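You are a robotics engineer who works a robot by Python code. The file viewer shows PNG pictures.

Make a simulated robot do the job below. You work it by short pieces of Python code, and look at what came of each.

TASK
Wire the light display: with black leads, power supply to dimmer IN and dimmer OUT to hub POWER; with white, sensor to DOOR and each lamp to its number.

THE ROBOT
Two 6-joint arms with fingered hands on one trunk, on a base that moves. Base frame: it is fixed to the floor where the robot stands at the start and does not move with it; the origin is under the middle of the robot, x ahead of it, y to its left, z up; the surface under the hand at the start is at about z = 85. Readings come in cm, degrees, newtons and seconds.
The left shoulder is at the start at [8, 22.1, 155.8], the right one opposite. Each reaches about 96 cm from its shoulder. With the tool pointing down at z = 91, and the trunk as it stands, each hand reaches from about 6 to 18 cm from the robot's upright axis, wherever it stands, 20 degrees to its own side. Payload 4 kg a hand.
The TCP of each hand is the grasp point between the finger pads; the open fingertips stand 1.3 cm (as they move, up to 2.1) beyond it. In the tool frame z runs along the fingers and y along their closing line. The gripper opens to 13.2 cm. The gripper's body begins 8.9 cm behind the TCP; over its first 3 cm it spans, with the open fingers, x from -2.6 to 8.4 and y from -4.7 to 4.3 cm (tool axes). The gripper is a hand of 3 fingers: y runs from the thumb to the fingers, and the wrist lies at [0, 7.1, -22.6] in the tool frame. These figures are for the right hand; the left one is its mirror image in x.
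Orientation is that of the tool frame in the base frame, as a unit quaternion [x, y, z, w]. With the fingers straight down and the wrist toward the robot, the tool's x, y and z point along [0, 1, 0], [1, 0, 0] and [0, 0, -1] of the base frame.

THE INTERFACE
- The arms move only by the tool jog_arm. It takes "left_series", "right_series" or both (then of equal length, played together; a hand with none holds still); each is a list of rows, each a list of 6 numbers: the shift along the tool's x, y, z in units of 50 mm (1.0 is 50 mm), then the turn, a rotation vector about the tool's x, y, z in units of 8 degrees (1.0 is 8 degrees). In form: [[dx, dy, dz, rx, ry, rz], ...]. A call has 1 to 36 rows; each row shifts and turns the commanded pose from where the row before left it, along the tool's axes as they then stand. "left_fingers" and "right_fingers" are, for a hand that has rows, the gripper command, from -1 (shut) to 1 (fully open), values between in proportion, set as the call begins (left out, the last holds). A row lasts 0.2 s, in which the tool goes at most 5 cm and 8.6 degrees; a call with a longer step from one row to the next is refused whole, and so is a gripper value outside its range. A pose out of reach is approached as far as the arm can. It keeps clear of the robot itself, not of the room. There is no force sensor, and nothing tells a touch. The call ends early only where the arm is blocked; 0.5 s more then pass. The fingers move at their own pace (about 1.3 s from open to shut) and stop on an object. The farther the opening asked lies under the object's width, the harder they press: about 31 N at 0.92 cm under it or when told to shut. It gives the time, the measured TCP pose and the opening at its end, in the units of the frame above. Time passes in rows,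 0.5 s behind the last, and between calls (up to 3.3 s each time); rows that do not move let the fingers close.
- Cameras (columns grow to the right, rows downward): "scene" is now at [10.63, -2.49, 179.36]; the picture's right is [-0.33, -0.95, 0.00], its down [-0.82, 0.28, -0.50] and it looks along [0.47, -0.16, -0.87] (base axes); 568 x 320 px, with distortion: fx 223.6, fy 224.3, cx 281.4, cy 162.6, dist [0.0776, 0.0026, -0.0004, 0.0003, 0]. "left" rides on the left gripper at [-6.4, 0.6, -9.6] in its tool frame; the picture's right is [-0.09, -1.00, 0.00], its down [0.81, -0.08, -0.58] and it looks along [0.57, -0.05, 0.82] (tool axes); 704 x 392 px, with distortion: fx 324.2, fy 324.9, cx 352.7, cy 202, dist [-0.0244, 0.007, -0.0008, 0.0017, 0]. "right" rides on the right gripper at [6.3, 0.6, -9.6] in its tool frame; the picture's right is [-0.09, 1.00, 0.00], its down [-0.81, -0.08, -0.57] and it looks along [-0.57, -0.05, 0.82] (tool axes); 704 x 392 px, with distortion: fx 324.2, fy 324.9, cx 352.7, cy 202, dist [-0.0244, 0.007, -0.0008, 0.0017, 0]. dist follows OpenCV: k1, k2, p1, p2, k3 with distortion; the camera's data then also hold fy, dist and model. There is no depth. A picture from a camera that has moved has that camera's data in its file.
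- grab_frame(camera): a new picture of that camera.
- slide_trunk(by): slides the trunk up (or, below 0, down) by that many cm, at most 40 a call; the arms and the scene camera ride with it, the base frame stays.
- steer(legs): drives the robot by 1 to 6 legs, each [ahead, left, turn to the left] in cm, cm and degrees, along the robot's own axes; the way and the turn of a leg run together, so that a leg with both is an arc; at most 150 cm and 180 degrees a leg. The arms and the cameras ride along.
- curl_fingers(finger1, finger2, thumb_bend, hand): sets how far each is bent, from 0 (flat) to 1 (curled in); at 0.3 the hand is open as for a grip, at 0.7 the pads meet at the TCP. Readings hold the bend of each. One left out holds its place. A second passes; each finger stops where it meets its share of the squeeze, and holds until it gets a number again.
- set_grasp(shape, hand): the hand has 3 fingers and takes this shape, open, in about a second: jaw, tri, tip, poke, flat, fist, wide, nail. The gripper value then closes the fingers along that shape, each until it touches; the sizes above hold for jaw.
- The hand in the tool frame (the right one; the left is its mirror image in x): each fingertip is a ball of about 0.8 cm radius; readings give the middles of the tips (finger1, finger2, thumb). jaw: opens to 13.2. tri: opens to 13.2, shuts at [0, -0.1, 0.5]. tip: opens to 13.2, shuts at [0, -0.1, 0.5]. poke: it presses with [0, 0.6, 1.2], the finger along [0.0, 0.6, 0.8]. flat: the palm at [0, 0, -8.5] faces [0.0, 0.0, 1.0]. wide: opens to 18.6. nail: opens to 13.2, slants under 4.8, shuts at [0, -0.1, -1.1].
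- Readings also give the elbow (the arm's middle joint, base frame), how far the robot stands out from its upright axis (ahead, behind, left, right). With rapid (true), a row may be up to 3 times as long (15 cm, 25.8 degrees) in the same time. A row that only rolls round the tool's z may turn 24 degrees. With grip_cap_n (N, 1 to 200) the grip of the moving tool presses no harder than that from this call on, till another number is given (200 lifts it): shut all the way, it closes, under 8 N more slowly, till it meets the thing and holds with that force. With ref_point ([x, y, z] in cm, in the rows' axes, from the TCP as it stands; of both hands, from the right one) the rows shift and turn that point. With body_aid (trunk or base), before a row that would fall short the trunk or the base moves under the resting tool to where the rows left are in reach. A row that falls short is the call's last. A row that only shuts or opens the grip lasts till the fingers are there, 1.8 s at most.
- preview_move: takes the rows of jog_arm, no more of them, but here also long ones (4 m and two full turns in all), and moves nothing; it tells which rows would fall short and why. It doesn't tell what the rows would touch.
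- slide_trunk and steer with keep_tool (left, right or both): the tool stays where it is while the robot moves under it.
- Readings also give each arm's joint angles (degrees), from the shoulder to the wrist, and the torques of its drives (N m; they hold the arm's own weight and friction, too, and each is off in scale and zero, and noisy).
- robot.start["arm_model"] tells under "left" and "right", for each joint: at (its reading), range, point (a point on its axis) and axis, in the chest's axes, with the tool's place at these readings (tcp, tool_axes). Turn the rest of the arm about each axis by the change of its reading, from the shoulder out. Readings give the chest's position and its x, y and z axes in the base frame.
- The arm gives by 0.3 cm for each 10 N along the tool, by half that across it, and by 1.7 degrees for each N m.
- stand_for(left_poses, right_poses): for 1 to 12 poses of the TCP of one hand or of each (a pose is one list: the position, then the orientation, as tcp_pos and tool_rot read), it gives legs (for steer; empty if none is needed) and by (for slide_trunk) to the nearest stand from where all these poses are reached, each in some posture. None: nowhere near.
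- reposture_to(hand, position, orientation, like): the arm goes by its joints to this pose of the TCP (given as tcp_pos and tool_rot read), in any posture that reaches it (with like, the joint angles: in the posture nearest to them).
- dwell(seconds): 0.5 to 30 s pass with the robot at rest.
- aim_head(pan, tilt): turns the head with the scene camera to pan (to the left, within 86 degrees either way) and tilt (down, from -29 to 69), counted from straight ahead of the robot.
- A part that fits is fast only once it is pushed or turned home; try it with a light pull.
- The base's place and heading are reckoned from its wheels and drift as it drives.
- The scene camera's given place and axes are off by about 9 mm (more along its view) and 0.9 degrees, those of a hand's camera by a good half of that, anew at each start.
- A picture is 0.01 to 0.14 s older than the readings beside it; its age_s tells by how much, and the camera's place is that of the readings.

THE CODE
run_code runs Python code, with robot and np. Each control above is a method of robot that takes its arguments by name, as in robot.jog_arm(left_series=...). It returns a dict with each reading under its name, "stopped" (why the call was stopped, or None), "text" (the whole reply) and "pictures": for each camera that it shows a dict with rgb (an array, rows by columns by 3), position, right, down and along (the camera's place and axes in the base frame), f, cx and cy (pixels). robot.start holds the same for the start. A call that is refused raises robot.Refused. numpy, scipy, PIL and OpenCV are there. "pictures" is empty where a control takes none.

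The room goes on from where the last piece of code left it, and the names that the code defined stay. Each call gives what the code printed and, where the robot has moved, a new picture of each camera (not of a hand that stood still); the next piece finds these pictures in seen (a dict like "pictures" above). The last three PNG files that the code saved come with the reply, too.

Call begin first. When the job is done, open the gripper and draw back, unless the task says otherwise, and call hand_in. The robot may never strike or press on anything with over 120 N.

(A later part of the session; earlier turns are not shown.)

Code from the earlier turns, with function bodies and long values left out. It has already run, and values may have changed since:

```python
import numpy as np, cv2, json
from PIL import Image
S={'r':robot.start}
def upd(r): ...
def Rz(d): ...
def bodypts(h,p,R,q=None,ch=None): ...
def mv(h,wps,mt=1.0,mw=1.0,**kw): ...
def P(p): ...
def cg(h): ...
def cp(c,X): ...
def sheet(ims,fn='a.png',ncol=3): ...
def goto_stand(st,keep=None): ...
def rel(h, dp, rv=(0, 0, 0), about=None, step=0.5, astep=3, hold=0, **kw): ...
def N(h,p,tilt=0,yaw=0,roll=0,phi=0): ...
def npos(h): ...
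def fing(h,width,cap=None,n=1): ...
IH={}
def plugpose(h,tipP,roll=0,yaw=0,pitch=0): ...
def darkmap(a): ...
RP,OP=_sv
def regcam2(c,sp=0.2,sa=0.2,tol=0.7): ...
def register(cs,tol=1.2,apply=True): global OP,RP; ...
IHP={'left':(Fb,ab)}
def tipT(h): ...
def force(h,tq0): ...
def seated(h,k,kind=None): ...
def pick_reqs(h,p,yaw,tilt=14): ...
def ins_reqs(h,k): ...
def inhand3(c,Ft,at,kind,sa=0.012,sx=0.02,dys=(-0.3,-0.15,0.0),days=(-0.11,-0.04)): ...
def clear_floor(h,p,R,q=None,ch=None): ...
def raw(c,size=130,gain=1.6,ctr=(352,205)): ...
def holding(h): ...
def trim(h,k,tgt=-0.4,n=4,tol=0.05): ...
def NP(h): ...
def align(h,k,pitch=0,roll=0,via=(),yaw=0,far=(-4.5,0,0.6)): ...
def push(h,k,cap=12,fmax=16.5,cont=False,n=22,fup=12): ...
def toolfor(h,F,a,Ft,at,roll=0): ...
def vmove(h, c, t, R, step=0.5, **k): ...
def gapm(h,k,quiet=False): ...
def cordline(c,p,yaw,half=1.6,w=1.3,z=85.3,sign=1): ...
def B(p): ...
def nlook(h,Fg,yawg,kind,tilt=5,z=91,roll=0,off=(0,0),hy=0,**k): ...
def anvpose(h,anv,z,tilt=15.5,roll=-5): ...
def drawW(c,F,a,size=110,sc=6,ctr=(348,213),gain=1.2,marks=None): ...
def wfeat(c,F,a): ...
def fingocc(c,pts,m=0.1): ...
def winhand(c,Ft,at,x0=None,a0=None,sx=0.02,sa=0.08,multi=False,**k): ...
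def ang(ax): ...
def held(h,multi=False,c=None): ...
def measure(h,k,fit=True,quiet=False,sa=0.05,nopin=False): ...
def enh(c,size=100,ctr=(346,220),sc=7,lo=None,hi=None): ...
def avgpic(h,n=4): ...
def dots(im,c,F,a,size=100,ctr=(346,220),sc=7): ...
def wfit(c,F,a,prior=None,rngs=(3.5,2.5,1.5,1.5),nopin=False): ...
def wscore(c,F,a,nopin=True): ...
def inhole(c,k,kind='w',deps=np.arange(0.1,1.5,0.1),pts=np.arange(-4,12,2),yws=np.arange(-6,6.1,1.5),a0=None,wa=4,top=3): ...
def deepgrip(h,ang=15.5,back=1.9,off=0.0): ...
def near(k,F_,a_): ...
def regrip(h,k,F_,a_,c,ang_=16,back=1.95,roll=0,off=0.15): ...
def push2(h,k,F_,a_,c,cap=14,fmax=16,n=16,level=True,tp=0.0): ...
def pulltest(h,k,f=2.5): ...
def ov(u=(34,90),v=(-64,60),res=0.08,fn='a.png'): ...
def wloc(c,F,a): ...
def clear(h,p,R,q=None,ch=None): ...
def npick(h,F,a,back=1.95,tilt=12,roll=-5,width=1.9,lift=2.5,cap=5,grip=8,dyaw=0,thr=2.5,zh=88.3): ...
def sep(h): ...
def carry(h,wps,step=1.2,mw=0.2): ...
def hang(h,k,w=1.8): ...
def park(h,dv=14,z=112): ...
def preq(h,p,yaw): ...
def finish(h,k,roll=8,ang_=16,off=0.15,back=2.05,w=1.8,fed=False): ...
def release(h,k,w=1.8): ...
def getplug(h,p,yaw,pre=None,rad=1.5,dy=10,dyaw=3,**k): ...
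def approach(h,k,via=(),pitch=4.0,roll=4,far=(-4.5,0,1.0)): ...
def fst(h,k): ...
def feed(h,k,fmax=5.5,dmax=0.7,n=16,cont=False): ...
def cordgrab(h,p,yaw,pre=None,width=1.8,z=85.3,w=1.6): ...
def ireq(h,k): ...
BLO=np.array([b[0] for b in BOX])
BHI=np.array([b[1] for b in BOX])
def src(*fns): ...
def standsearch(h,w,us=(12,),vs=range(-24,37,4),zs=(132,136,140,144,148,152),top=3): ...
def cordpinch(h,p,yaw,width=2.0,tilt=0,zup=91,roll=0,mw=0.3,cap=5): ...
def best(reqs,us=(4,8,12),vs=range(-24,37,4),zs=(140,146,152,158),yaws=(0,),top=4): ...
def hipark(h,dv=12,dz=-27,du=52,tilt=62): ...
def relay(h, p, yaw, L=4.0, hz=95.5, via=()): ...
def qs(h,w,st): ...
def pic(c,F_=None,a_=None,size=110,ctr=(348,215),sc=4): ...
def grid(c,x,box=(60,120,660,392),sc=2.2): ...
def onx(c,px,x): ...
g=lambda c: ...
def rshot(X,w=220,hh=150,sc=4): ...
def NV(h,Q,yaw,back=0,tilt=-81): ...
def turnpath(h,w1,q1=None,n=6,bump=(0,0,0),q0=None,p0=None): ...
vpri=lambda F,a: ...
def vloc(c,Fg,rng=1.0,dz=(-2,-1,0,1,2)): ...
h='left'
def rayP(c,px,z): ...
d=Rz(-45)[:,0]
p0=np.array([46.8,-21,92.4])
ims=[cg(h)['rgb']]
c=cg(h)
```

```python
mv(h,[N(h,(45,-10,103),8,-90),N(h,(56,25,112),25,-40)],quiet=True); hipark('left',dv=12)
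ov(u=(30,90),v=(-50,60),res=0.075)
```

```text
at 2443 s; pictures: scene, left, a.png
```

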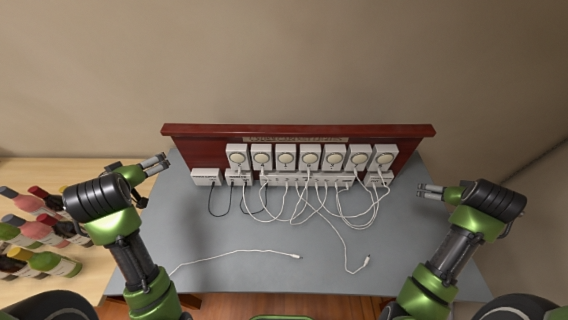

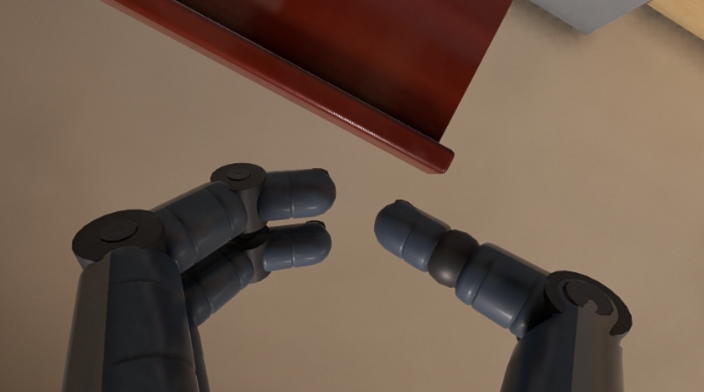

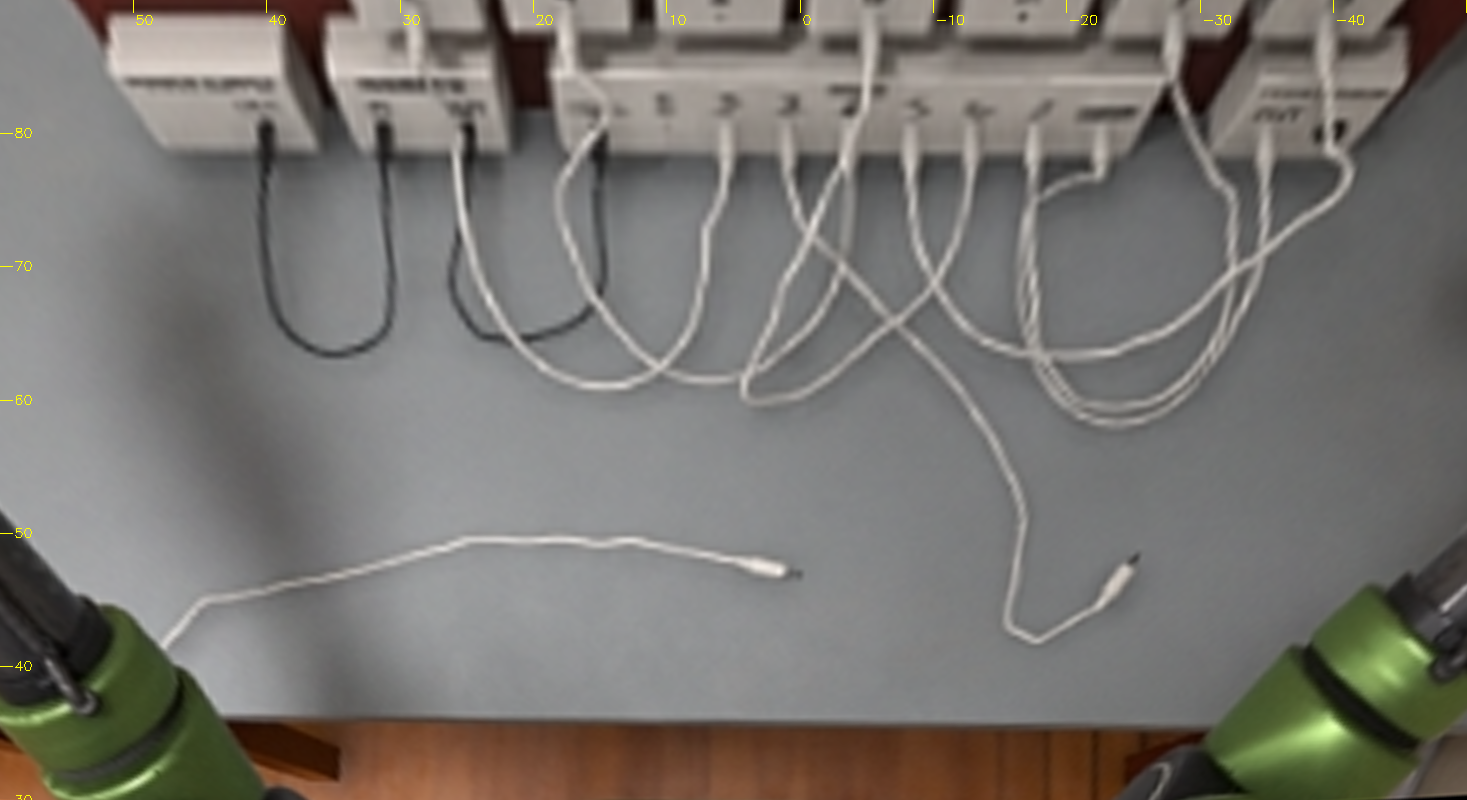

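```python
h='right'
reqs=preq(h,(45.9,-23.5),-33)+ireq(h,'L3')
print(best(reqs,us=(4,8,11),vs=range(4,37,4),zs=(146,152,157),top=8))
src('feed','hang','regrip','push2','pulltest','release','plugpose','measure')
```

```text
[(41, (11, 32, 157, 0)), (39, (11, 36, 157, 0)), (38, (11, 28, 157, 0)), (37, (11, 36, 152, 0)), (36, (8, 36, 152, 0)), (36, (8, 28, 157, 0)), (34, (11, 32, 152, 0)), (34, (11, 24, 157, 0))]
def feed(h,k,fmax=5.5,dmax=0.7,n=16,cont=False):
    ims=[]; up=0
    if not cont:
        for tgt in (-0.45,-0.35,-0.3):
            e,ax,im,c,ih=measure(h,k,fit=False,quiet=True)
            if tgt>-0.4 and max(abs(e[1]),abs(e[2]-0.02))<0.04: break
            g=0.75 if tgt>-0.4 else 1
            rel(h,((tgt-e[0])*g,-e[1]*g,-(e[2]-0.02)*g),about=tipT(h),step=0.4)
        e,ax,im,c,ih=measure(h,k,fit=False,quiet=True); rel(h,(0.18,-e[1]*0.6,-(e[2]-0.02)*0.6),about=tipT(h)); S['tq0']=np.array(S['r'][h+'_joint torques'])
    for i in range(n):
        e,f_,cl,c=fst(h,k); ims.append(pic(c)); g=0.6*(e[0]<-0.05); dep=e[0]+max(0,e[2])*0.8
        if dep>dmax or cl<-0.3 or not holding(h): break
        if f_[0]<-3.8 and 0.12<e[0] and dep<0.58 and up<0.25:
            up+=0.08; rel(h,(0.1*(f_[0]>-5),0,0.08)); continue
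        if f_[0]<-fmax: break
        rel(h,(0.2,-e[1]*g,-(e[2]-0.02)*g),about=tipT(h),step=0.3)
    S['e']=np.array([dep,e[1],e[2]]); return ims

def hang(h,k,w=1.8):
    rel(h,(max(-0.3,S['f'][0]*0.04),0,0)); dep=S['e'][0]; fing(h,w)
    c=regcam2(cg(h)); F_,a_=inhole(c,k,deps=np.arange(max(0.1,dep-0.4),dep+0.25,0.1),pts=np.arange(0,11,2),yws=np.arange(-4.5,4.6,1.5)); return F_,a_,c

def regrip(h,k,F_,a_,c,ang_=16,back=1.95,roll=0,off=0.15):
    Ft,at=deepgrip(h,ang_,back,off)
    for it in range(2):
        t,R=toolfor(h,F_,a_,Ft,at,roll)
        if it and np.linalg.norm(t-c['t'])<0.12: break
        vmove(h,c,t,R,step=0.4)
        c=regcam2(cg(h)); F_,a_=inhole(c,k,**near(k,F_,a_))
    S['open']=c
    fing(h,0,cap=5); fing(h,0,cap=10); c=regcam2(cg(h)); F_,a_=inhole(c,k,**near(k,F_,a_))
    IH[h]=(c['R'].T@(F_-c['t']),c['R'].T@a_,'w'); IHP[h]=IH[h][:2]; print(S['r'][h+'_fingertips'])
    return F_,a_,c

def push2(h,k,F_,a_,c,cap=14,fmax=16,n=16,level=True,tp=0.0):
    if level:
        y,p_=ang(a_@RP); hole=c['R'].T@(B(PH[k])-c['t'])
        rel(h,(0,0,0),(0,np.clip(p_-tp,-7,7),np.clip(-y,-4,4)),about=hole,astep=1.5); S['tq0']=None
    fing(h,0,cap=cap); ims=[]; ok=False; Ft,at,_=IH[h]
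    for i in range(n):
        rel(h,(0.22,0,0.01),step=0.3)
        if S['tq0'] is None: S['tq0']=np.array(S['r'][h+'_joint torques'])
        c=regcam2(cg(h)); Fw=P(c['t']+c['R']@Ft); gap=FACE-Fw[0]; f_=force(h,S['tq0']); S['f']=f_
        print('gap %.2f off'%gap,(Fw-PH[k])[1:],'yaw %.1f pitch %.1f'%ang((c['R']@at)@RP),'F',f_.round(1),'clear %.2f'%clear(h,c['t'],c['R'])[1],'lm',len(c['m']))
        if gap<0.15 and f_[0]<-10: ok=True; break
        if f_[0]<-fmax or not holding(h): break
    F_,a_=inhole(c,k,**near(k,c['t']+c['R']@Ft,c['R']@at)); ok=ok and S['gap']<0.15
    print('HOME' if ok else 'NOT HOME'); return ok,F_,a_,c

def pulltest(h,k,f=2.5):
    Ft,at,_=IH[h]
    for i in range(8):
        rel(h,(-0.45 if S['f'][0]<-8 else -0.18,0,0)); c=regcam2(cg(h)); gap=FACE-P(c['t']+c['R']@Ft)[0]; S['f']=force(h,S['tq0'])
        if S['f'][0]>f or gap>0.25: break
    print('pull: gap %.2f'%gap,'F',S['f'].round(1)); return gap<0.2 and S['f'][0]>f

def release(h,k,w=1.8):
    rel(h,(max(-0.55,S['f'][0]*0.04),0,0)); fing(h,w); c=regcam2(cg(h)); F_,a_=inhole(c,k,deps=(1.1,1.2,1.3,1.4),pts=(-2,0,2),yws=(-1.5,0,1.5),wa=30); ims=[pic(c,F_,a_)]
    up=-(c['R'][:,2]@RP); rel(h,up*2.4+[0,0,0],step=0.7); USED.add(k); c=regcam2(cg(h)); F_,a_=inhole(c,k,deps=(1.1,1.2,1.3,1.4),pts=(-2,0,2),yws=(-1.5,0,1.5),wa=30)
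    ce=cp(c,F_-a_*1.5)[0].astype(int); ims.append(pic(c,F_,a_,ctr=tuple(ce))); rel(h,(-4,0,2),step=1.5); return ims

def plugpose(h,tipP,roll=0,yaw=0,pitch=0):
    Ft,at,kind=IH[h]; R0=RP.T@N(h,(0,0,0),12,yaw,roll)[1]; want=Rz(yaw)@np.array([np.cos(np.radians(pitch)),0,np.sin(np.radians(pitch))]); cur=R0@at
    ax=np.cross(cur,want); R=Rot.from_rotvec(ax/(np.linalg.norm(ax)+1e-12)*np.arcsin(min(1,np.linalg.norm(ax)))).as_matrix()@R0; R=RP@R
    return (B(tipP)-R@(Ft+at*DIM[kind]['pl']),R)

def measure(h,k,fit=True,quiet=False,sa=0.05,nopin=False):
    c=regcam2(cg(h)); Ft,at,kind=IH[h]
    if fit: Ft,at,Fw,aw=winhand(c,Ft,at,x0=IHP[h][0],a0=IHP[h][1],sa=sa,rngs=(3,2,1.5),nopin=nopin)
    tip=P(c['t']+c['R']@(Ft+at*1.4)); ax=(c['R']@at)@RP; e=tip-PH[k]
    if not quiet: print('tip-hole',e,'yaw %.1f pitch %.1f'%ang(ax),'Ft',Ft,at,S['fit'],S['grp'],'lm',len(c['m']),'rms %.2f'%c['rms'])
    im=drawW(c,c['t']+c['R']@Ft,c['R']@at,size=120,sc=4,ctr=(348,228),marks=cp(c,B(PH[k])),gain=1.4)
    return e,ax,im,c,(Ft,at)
at 2443 s; pictures: none, as the robot has not moved
```

```python
goto_stand((11,28,157,0)); register([cg('right')],tol=1.5)
print(getplug(h,(47.4,-24.6),-35,pre=[N(h,(52,-21,104),15,-15)],back=1.85))
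```

```text
stand [ 11.06  28.53 156.78   0.27] [53.2, 29.0, 44.2, 54.2]
register n [22] d [ 0.01  0.12 -0.02  0.21] rms 0.12
fit inliers [(81, 103)] bias [0.44] 
located [ 47.78 -24.41  85.67] yaw -35.6 score 0.25
touch 6 [ 46.43 -23.24  86.05] 4.3
pre [-1.59 -0.24 -0.53] [-0.99 -0.05  0.12] lifted [-1.58 -0.17 -0.53] [-0.98 -0.08  0.15] [(55, 74)] [8, 12, 5, 7, 9, 6, 0, 3, 5] [[1.11, 1.12, -1.02], [-1.17, 1.08, -1.0], [-0.02, -1.15, -1.12]]
sep 2.25
True
at 2459 s; pictures: scene, right, left, a.png
```

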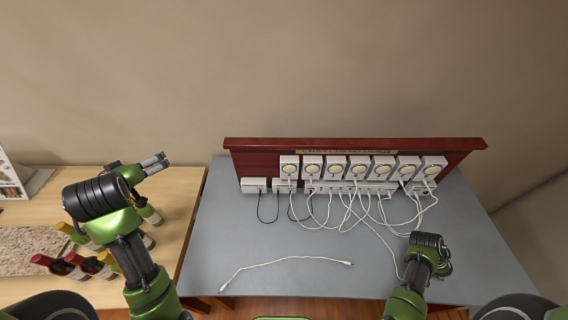

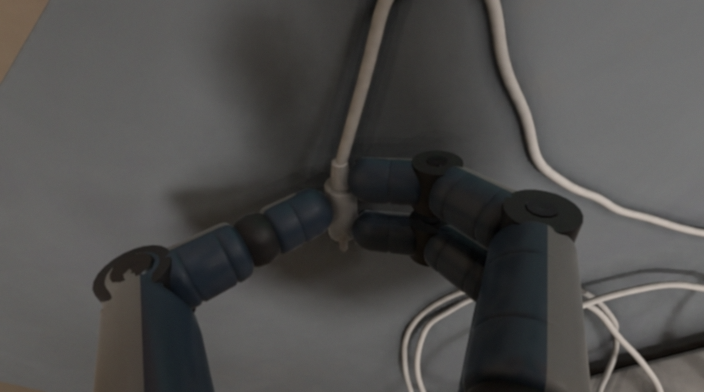

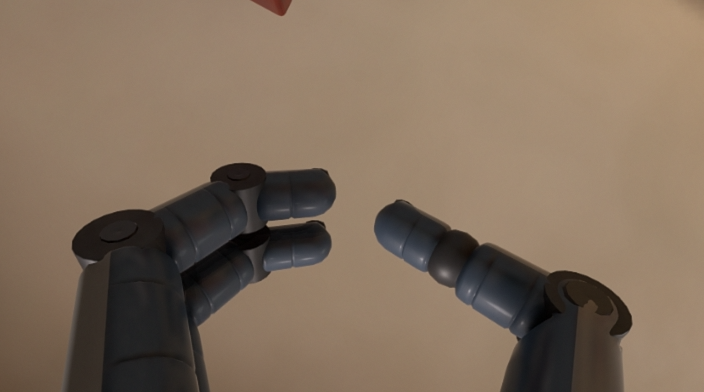

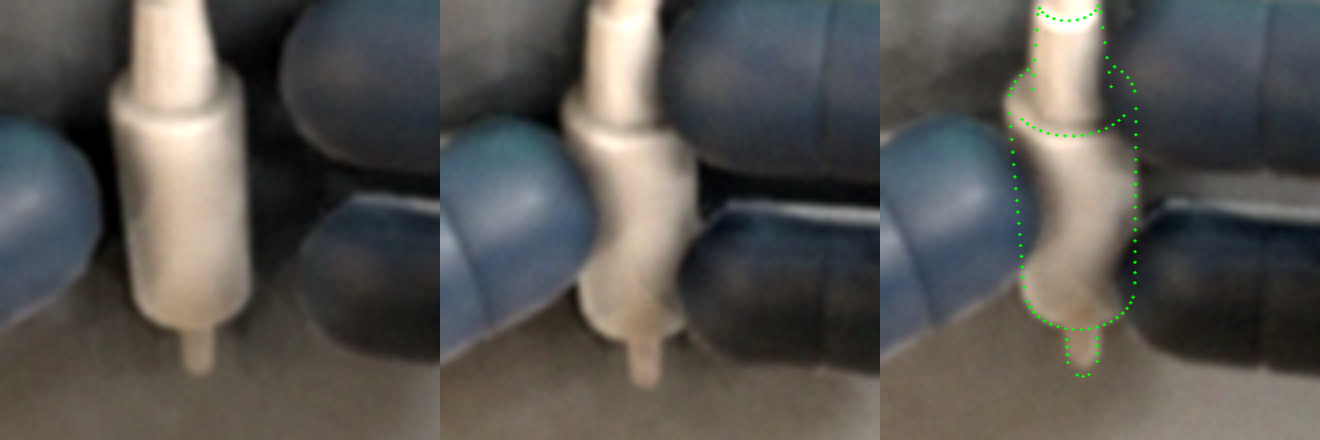

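```python
via=[plugpose(h,(49.5,-24,92),0,-30,5),plugpose(h,(54,-20,98),0,-15,5),plugpose(h,(63,-14,102),0,0,5.5)]
print(approach(h,'L3',via=via,pitch=5.5,roll=0))
```

```text
sep [2.25, 2.25, 2.27, 2.27, 2.27]
tip-hole [-1.81 -0.08  0.34] yaw -1.3 pitch 3.0 Ft [-1.55 -0.23 -0.45] [-0.98 -0.1   0.19] [(46, 63)] [6, 13, 11, 3, 8, 0, 0, 0, 5] lm 16 rms 0.08
tip-hole [-0.74  0.04  0.45] yaw 0.5 pitch 5.3 Ft [-1.55 -0.2  -0.42] [-0.98 -0.09  0.2 ] [(57, 72)] [6, 14, 11, 4, 6, 5, 3, 3, 5] lm 15 rms 0.08
clear 1.28 5
True
at 2470 s; pictures: scene, right, b.png
```

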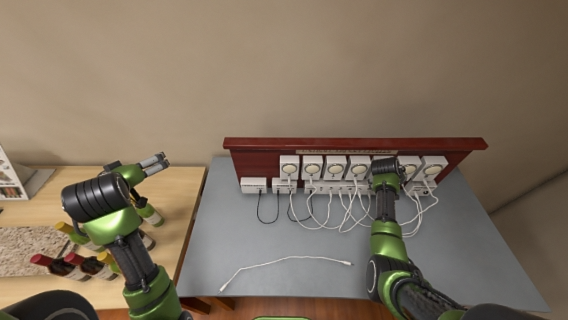

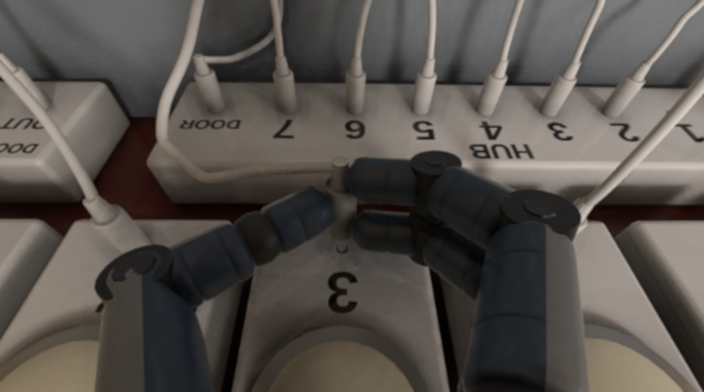

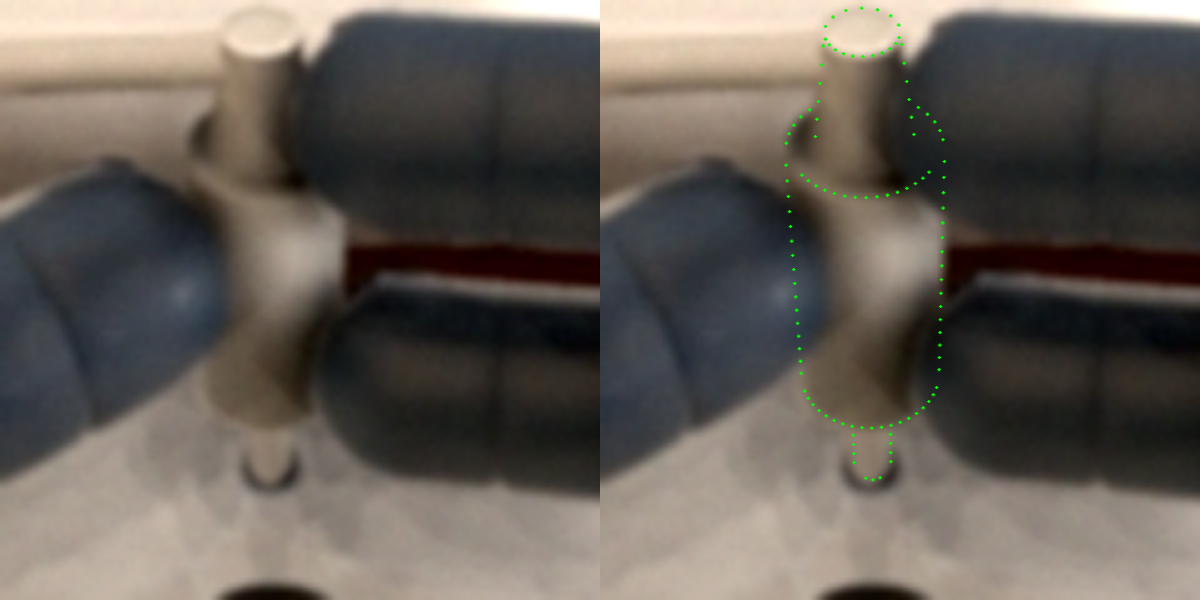

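```python
print(finish(h,'L3',roll=2,ang_=18))
```

```text
e [-0.2  -0.    0.05] F [0. 0. 0.] yaw 0.6 pitch 5.4 clear 0.64 lm 13 sep 2.15
e [-0.11 -0.02  0.08] F [-1.6  0.7  1.7] yaw 0.5 pitch 5.5 clear 0.57 lm 13 sep 2.15
e [ 0.06 -0.03  0.01] F [-4.2  0.6  1. ] yaw 0.5 pitch 5.4 clear 0.39 lm 13 sep 2.19
e [ 0.11 -0.02 -0.01] F [-6.3  0.5  0.4] yaw 0.5 pitch 5.4 clear 0.33 lm 12 sep 2.10
STOP: shallow
False
at 2474 s; pictures: scene, right, a.png
```

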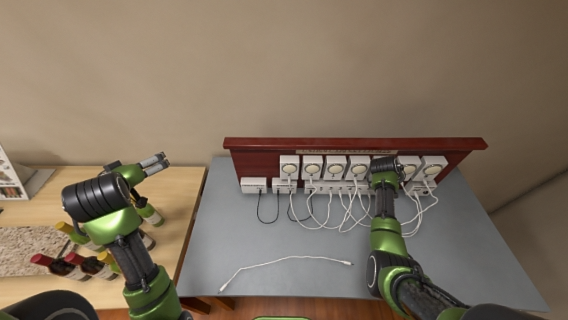

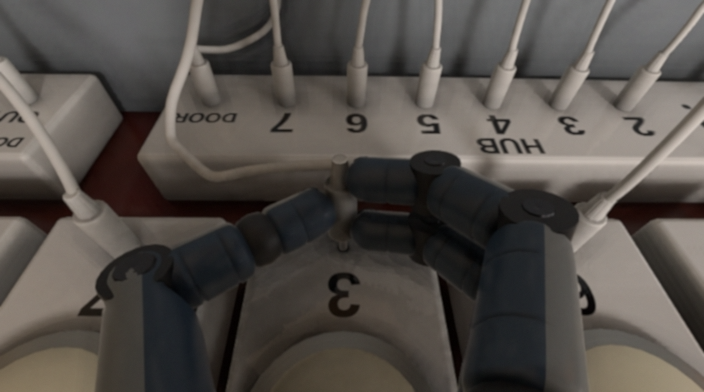

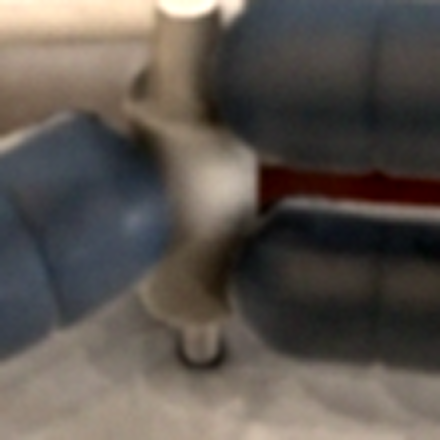

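```python
c0=regcam2(cg(h)); Ft,at,_=IH[h]
rel(h,(-0.5,0,0),step=0.3); print(force(h,S['tq0']),sep(h),S['r'][h+'_fingertips'])
e,ax,im,c,ih=measure(h,'L3'); print(clear(h,c['t'],c['R']),S['lim'])
sheet([pic(c0,size=120,ctr=(348,215),sc=5),pic(c0,c0['t']+c0['R']@Ft,c0['R']@at,size=120,ctr=(348,215),sc=5),pic(c,size=120,ctr=(348,215),sc=5),pic(c,c['t']+c['R']@ih[0],c['R']@ih[1],size=120,ctr=(348,215),sc=5)],'b.png',2)
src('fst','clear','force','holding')
```

```text
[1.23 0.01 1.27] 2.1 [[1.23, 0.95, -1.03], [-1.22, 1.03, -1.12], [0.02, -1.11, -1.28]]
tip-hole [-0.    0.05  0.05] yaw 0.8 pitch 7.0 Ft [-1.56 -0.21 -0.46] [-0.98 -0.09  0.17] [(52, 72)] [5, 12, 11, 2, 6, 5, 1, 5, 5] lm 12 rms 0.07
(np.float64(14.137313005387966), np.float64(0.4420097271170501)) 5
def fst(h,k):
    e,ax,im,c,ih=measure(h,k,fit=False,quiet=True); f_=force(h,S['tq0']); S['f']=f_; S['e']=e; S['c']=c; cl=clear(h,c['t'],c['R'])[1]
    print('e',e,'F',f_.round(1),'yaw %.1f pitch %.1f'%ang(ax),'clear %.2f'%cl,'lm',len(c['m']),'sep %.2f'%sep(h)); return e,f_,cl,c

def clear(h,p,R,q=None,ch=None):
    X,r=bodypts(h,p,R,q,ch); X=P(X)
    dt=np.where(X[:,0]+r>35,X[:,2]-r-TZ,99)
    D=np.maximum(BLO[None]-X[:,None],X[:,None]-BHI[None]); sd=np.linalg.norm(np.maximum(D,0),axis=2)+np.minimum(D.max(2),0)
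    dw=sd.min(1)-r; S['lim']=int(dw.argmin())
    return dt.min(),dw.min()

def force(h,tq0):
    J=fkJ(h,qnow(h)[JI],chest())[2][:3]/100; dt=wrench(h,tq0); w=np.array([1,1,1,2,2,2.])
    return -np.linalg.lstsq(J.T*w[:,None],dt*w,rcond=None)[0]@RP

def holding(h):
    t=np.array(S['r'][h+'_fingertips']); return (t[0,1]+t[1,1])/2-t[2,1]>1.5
at 2475 s; pictures: scene, b.png
```

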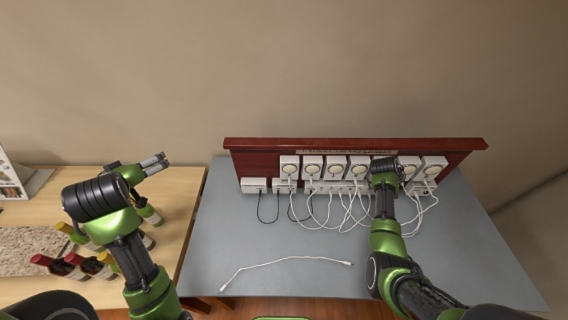

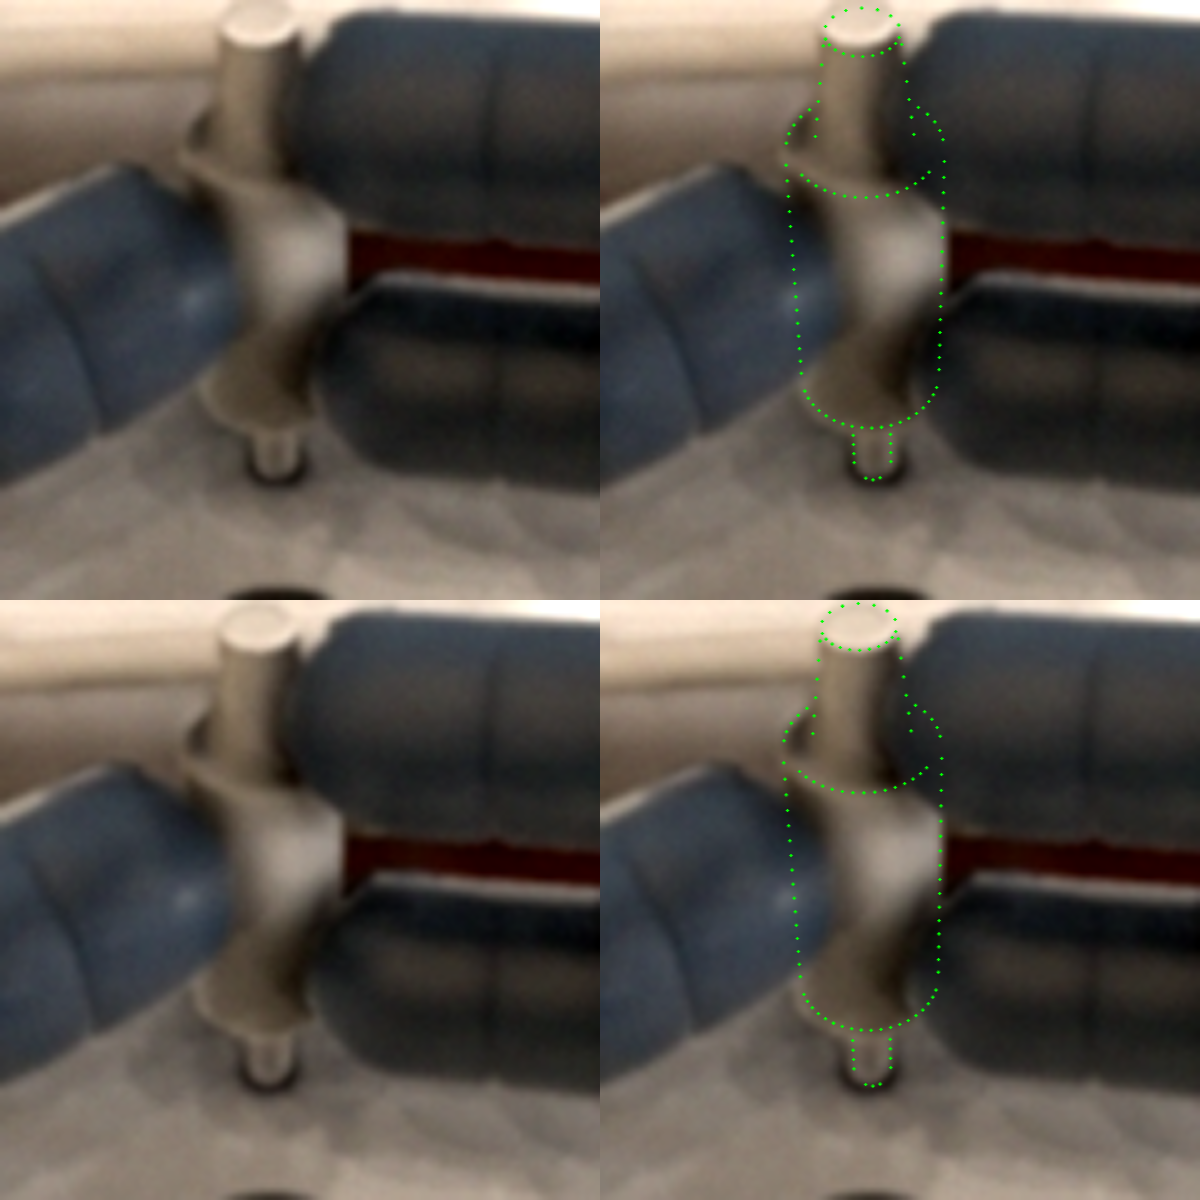

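```python
IH[h]=ih+('w',); IHP[h]=ih
rel(h,(-0.25,0,0.06),(0,1.0,0),about=tipT(h),step=0.3); e,ax,im,c,_=measure(h,'L3',fit=False)
rel(h,(0.2,-e[1]*0.6,(0.12-e[2])*0.7),about=tipT(h),step=0.3); S['tq0']=np.array(S['r'][h+'_joint torques'])
ims=[]
for i in range(7):
    e,f_,cl,c=fst(h,'L3'); ims.append(pic(c))
    if f_[0]<-4.5 or e[0]>0.6 or cl<-0.25: break
    g=0.6*(e[0]<-0.05); rel(h,(0.17,-e[1]*g,(0.12-e[2])*g),about=tipT(h),step=0.3)
sheet(ims,'a.png',3)
```

```text
tip-hole [-0.38 -0.    0.02] yaw 0.8 pitch 6.0 Ft [-1.56 -0.21 -0.46] [-0.98 -0.09  0.17] [(52, 72)] [5, 12, 11, 2, 6, 5, 1, 5, 5] lm 15 rms 0.24
e [-0.15  0.01  0.14] F [0. 0. 0.] yaw 0.8 pitch 5.8 clear 0.43 lm 13 sep 1.97
e [-0.02  0.03  0.14] F [-1.4  0.8 -0.2] yaw 0.8 pitch 5.9 clear 0.34 lm 13 sep 2.00
e [-0.01  0.02  0.15] F [-1.4  0.7  0. ] yaw 0.8 pitch 5.9 clear 0.34 lm 13 sep 2.00
e [0.09 0.01 0.14] F [-4.4  0.8  0.3] yaw 0.8 pitch 5.8 clear 0.28 lm 13 sep 2.21
e [0.13 0.01 0.11] F [-5.5  0.3  0.1] yaw 0.8 pitch 5.8 clear 0.23 lm 13 sep 2.15
at 2478 s; pictures: scene, a.png
```

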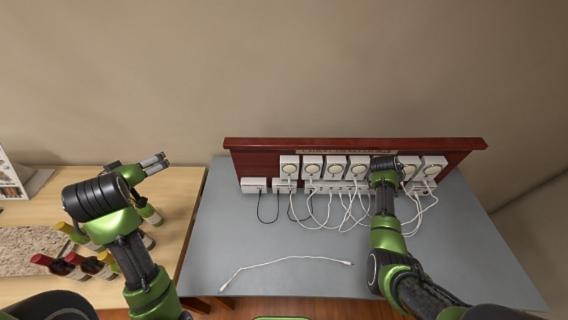

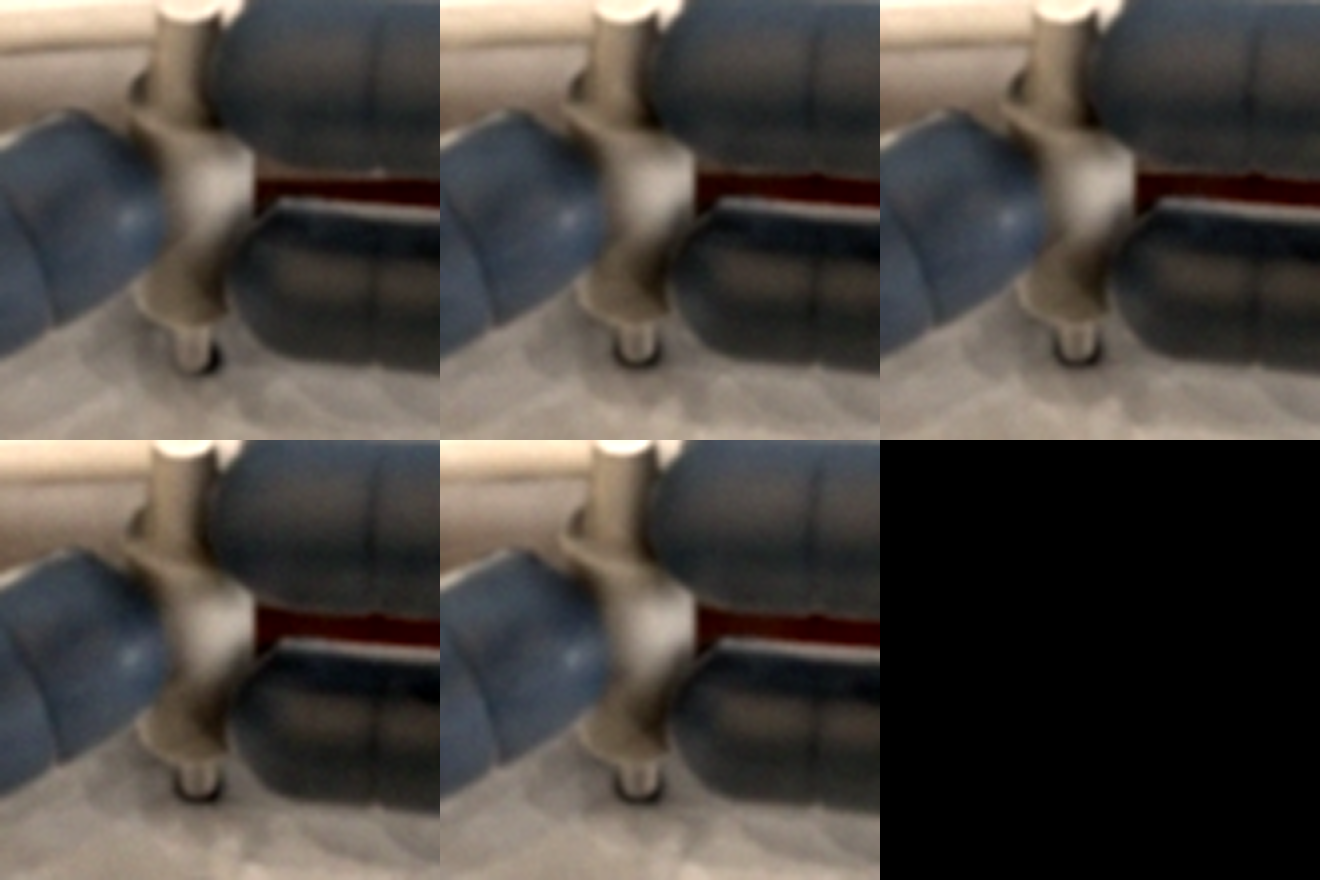

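```python
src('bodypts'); print(BLO,BHI); print(S['r'][h+'_fingertips'])
X,r=bodypts(h,c['t'],c['R']); X=P(X); D=np.maximum(BLO[None]-X[:,None],X[:,None]-BHI[None]); sd=np.linalg.norm(np.maximum(D,0),axis=2)+np.minimum(D.max(2),0)
for i in np.argsort(sd.min(1)-r)[:8]: print(i,X[i],r[i],sd[i].argmin(),round(sd[i].min()-r[i],2))
print('tilt',np.degrees(np.arcsin((c['R'][:,2]@RP)[0])))
Image.fromarray(cv2.resize(np.clip(c['rgb']*1.7,0,255).astype(np.uint8),None,fx=2,fy=2,interpolation=cv2.INTER_CUBIC)).save('a.png')
```

```text
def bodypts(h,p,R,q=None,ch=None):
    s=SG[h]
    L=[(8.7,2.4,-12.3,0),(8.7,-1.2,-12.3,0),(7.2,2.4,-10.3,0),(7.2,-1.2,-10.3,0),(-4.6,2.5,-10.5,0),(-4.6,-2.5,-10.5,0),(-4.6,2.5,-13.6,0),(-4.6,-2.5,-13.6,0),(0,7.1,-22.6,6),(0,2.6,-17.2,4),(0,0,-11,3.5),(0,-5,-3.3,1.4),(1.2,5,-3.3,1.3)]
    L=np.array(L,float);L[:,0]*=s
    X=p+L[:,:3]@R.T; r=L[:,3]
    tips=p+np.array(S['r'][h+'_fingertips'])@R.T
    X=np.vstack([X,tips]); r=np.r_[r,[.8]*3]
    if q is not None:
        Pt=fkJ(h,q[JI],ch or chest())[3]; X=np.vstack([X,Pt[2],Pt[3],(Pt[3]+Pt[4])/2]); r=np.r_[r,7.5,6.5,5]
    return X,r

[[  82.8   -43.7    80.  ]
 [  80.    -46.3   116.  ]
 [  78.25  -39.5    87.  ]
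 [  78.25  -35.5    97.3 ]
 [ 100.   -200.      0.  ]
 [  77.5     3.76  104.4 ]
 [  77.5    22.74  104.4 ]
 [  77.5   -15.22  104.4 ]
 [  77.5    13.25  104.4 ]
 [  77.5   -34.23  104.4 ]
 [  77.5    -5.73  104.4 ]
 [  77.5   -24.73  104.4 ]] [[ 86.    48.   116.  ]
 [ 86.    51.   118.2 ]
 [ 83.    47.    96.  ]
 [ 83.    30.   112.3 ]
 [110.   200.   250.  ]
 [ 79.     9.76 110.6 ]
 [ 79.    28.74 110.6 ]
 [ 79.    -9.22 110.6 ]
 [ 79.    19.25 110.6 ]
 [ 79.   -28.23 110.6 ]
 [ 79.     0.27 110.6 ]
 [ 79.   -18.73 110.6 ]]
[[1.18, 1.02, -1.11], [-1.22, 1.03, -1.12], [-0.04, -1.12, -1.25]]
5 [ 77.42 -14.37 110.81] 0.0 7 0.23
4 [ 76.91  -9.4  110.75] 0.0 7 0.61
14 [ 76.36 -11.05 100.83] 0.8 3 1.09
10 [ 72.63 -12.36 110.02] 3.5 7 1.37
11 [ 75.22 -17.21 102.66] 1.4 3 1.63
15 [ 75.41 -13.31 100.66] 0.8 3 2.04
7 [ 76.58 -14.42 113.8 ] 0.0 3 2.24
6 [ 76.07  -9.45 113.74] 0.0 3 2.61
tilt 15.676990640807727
at 2478 s; pictures: a.png
```

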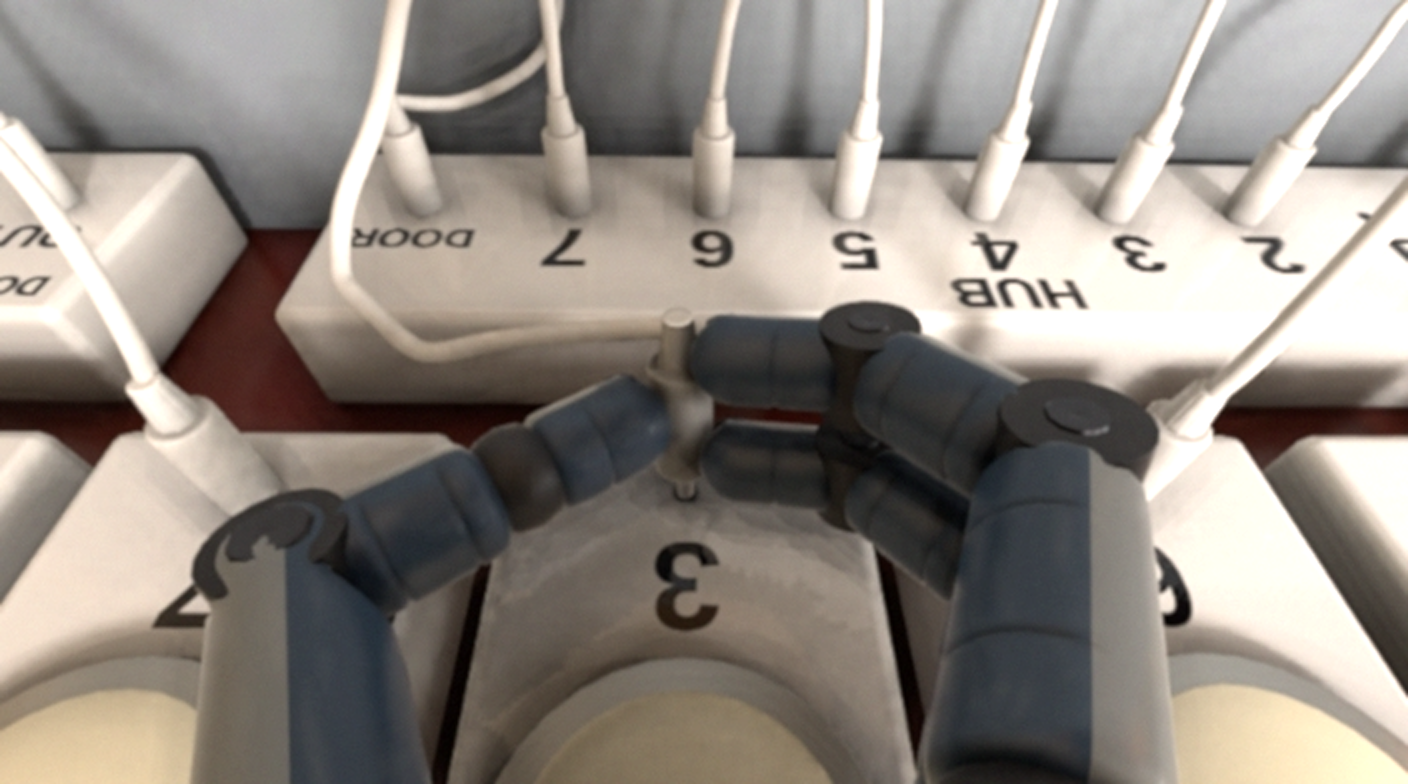

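```python
ims=[]
for i in range(4):
    rel(h,(0.05,0,0.08)); e,f_,cl,c=fst(h,'L3'); ims.append(pic(c))
    if f_[0]>-3 or f_[2]<-1.5 or f_[0]<-7: break
sheet(ims,'a.png',3); print(S['r'][h+'_fingertips'])
```

```text
e [ 0.22 -0.01  0.15] F [-6.6  0.  -0.4] yaw 0.8 pitch 5.8 clear 0.26 lm 13 sep 2.15
e [ 0.22 -0.01  0.16] F [-6.7 -0.1 -1.5] yaw 0.8 pitch 5.8 clear 0.26 lm 13 sep 2.15
e [ 0.52 -0.01  0.4 ] F [-4.4 -0.  -0.5] yaw 0.8 pitch 5.8 clear 0.43 lm 13 sep 2.15
e [ 0.52 -0.01  0.41] F [-4.4  0.6 -0.4] yaw 0.8 pitch 5.8 clear 0.43 lm 12 sep 2.15
[[1.18, 1.02, -1.11], [-1.22, 1.03, -1.12], [-0.04, -1.12, -1.25]]
at 2480 s; pictures: scene, right, a.png
```

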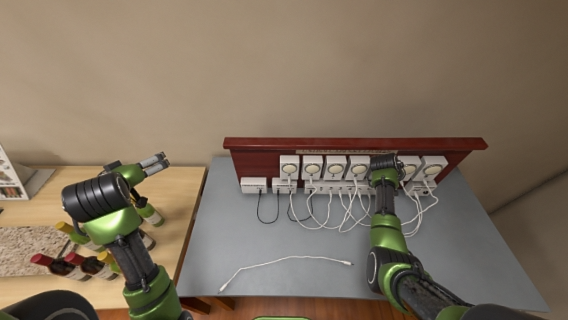

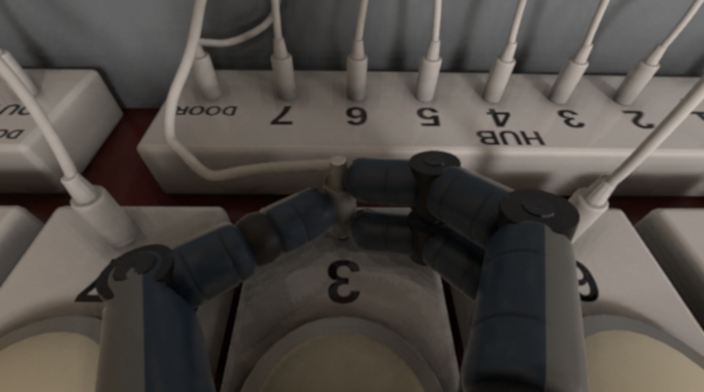

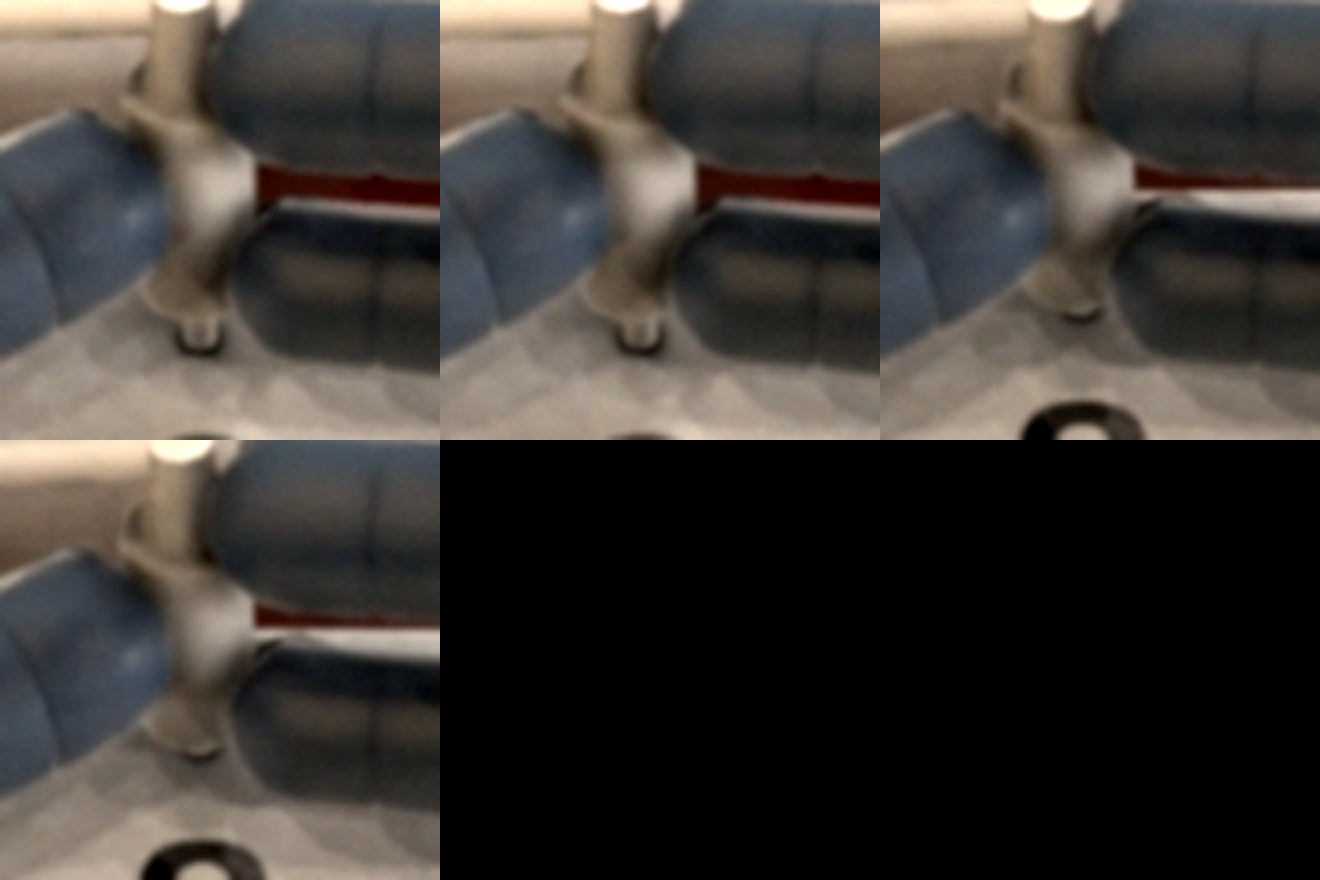

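```python
S['e']=np.array([0.82,0,0]); print(finish(h,'L3',roll=2,ang_=18,fed=True))
```

```text
inhole gap 0.62 yaw 0.9 pitch 3.9 [(50, 95)] [0, 10, 11, 4, 11, 0, 0, 7, 7] Ft [-1.66 -0.2  -0.04] [-0.97 -0.09  0.2 ] lm 12
inhole gap 0.64 yaw 1.4 pitch 3.5 [(64, 97)] [8, 15, 11, 7, 15, 0, 0, 6, 2] Ft [-1.92 -0.09 -0.43] [-0.95 -0.08  0.31] lm 12
inhole gap 0.55 yaw 0.6 pitch 1.3 [(50, 63)] [7, 11, 11, 6, 9, 0, 0, 5, 1] Ft [-2.   -0.08 -0.42] [-0.93 -0.09  0.35] lm 12
[[1.19, 1.12, -1.21], [-1.23, 1.24, -1.15], [0.06, -1.07, -1.34]]
gap 0.53 off [ 0.01 -0.  ] yaw 0.1 pitch 0.7 F [0. 0. 0.] clear 0.78 lm 12
gap 0.45 off [ 0.01 -0.  ] yaw 0.1 pitch 0.7 F [-3.8  0.8  1.1] clear 0.70 lm 12
gap 0.34 off [ 0.03 -0.05] yaw 0.1 pitch 0.6 F [-4.9  0.2 -0.5] clear 0.56 lm 12
gap 0.24 off [ 0.03 -0.06] yaw 0.1 pitch 0.6 F [-7.3  0.2 -0.2] clear 0.46 lm 12
gap -0.23 off [ 0.   -0.04] yaw 0.2 pitch 0.4 F [-4.6  0.6 -1. ] clear 0.08 lm 13
gap -0.25 off [ 0.   -0.06] yaw 0.2 pitch 0.4 F [-8.4  1.3  1.1] clear 0.05 lm 13
gap -0.28 off [-0.   -0.06] yaw 0.2 pitch 0.3 F [-12.3   1.   -0. ] clear 0.02 lm 13
inhole gap -0.00 yaw -0.7 pitch -0.2 [(46, 69)] [6, 7, 11, 6, 8, 0, 0, 7, 1] Ft [-1.76 -0.07 -0.58] [-0.93 -0.11  0.36] lm 13
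HOME
pull: gap -0.11 F [ 4.5 -0.2 -0. ]
inhole gap 0.23 yaw -0.8 pitch -2.2 [(68, 99)] [13, 2, 11, 8, 19, 0, 0, 7, 8] Ft [-1.5  -0.05 -0.59] [-0.91 -0.11  0.4 ] lm 12
inhole gap -0.02 yaw -0.3 pitch 0.4 [(72, 96)] [10, 15, 11, 6, 17, 0, 0, 7, 6] Ft [-1.8  -0.04  1.9 ] [-0.93 -0.1   0.35] lm 13
DONE L3
True
at 2496 s; pictures: scene, right, a.png
```

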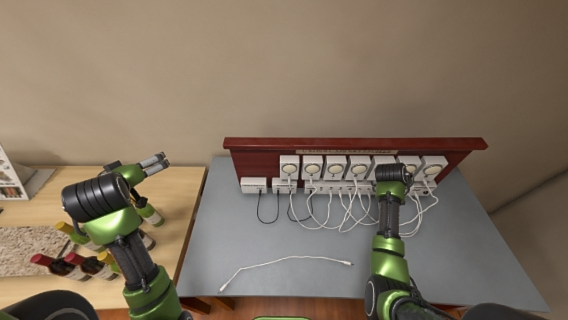

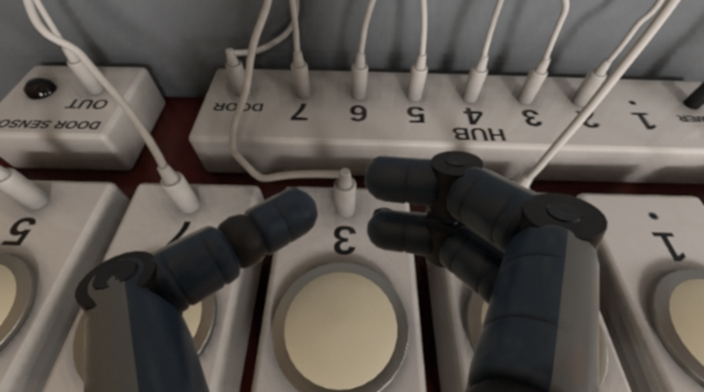

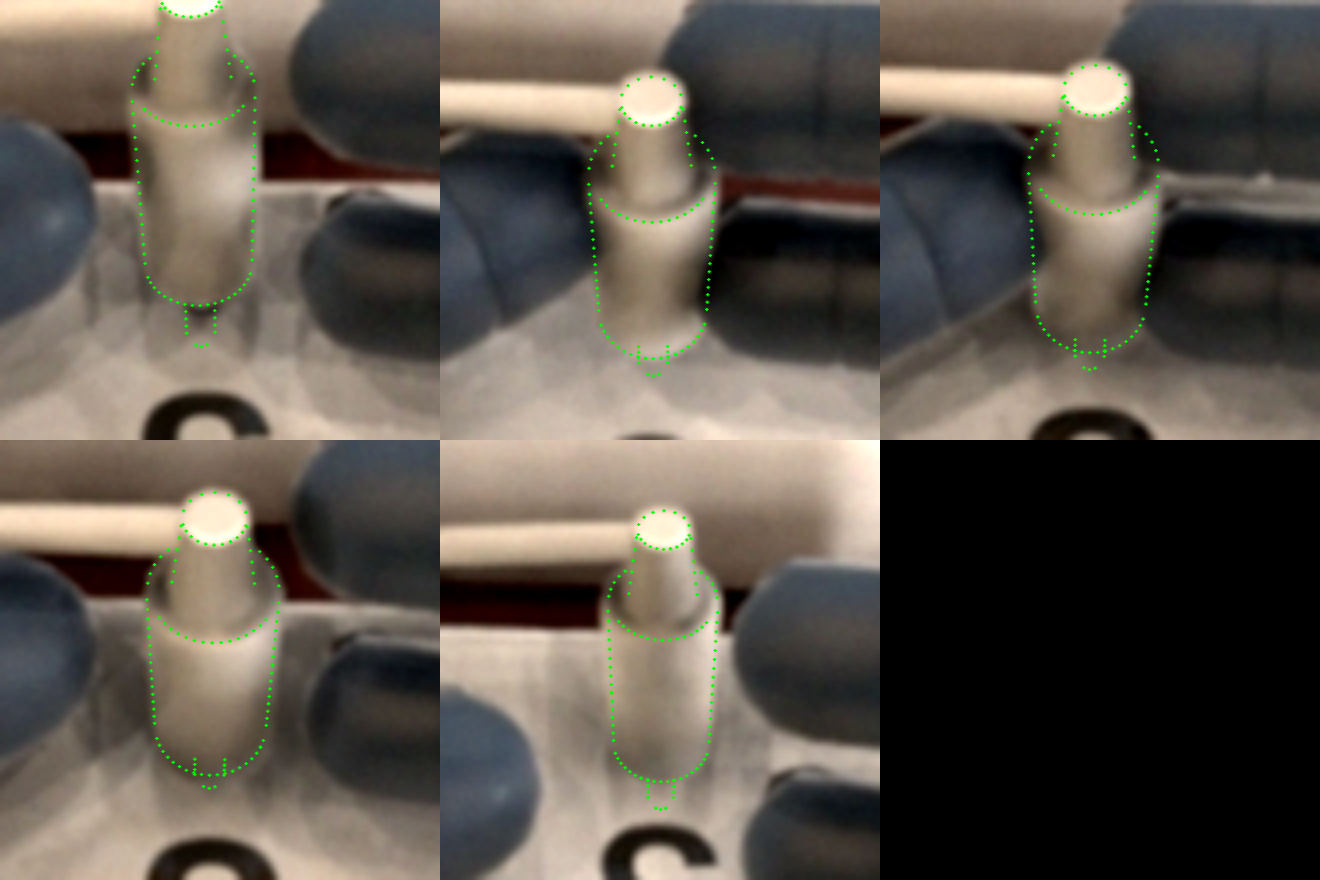

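```python
rel(h,(-6,0,4),step=2); park(h,dv=22,z=116); ov(u=(30,90),v=(-45,65),res=0.075)
```

```text
at 2498 s; pictures: scene, right, a.png
```

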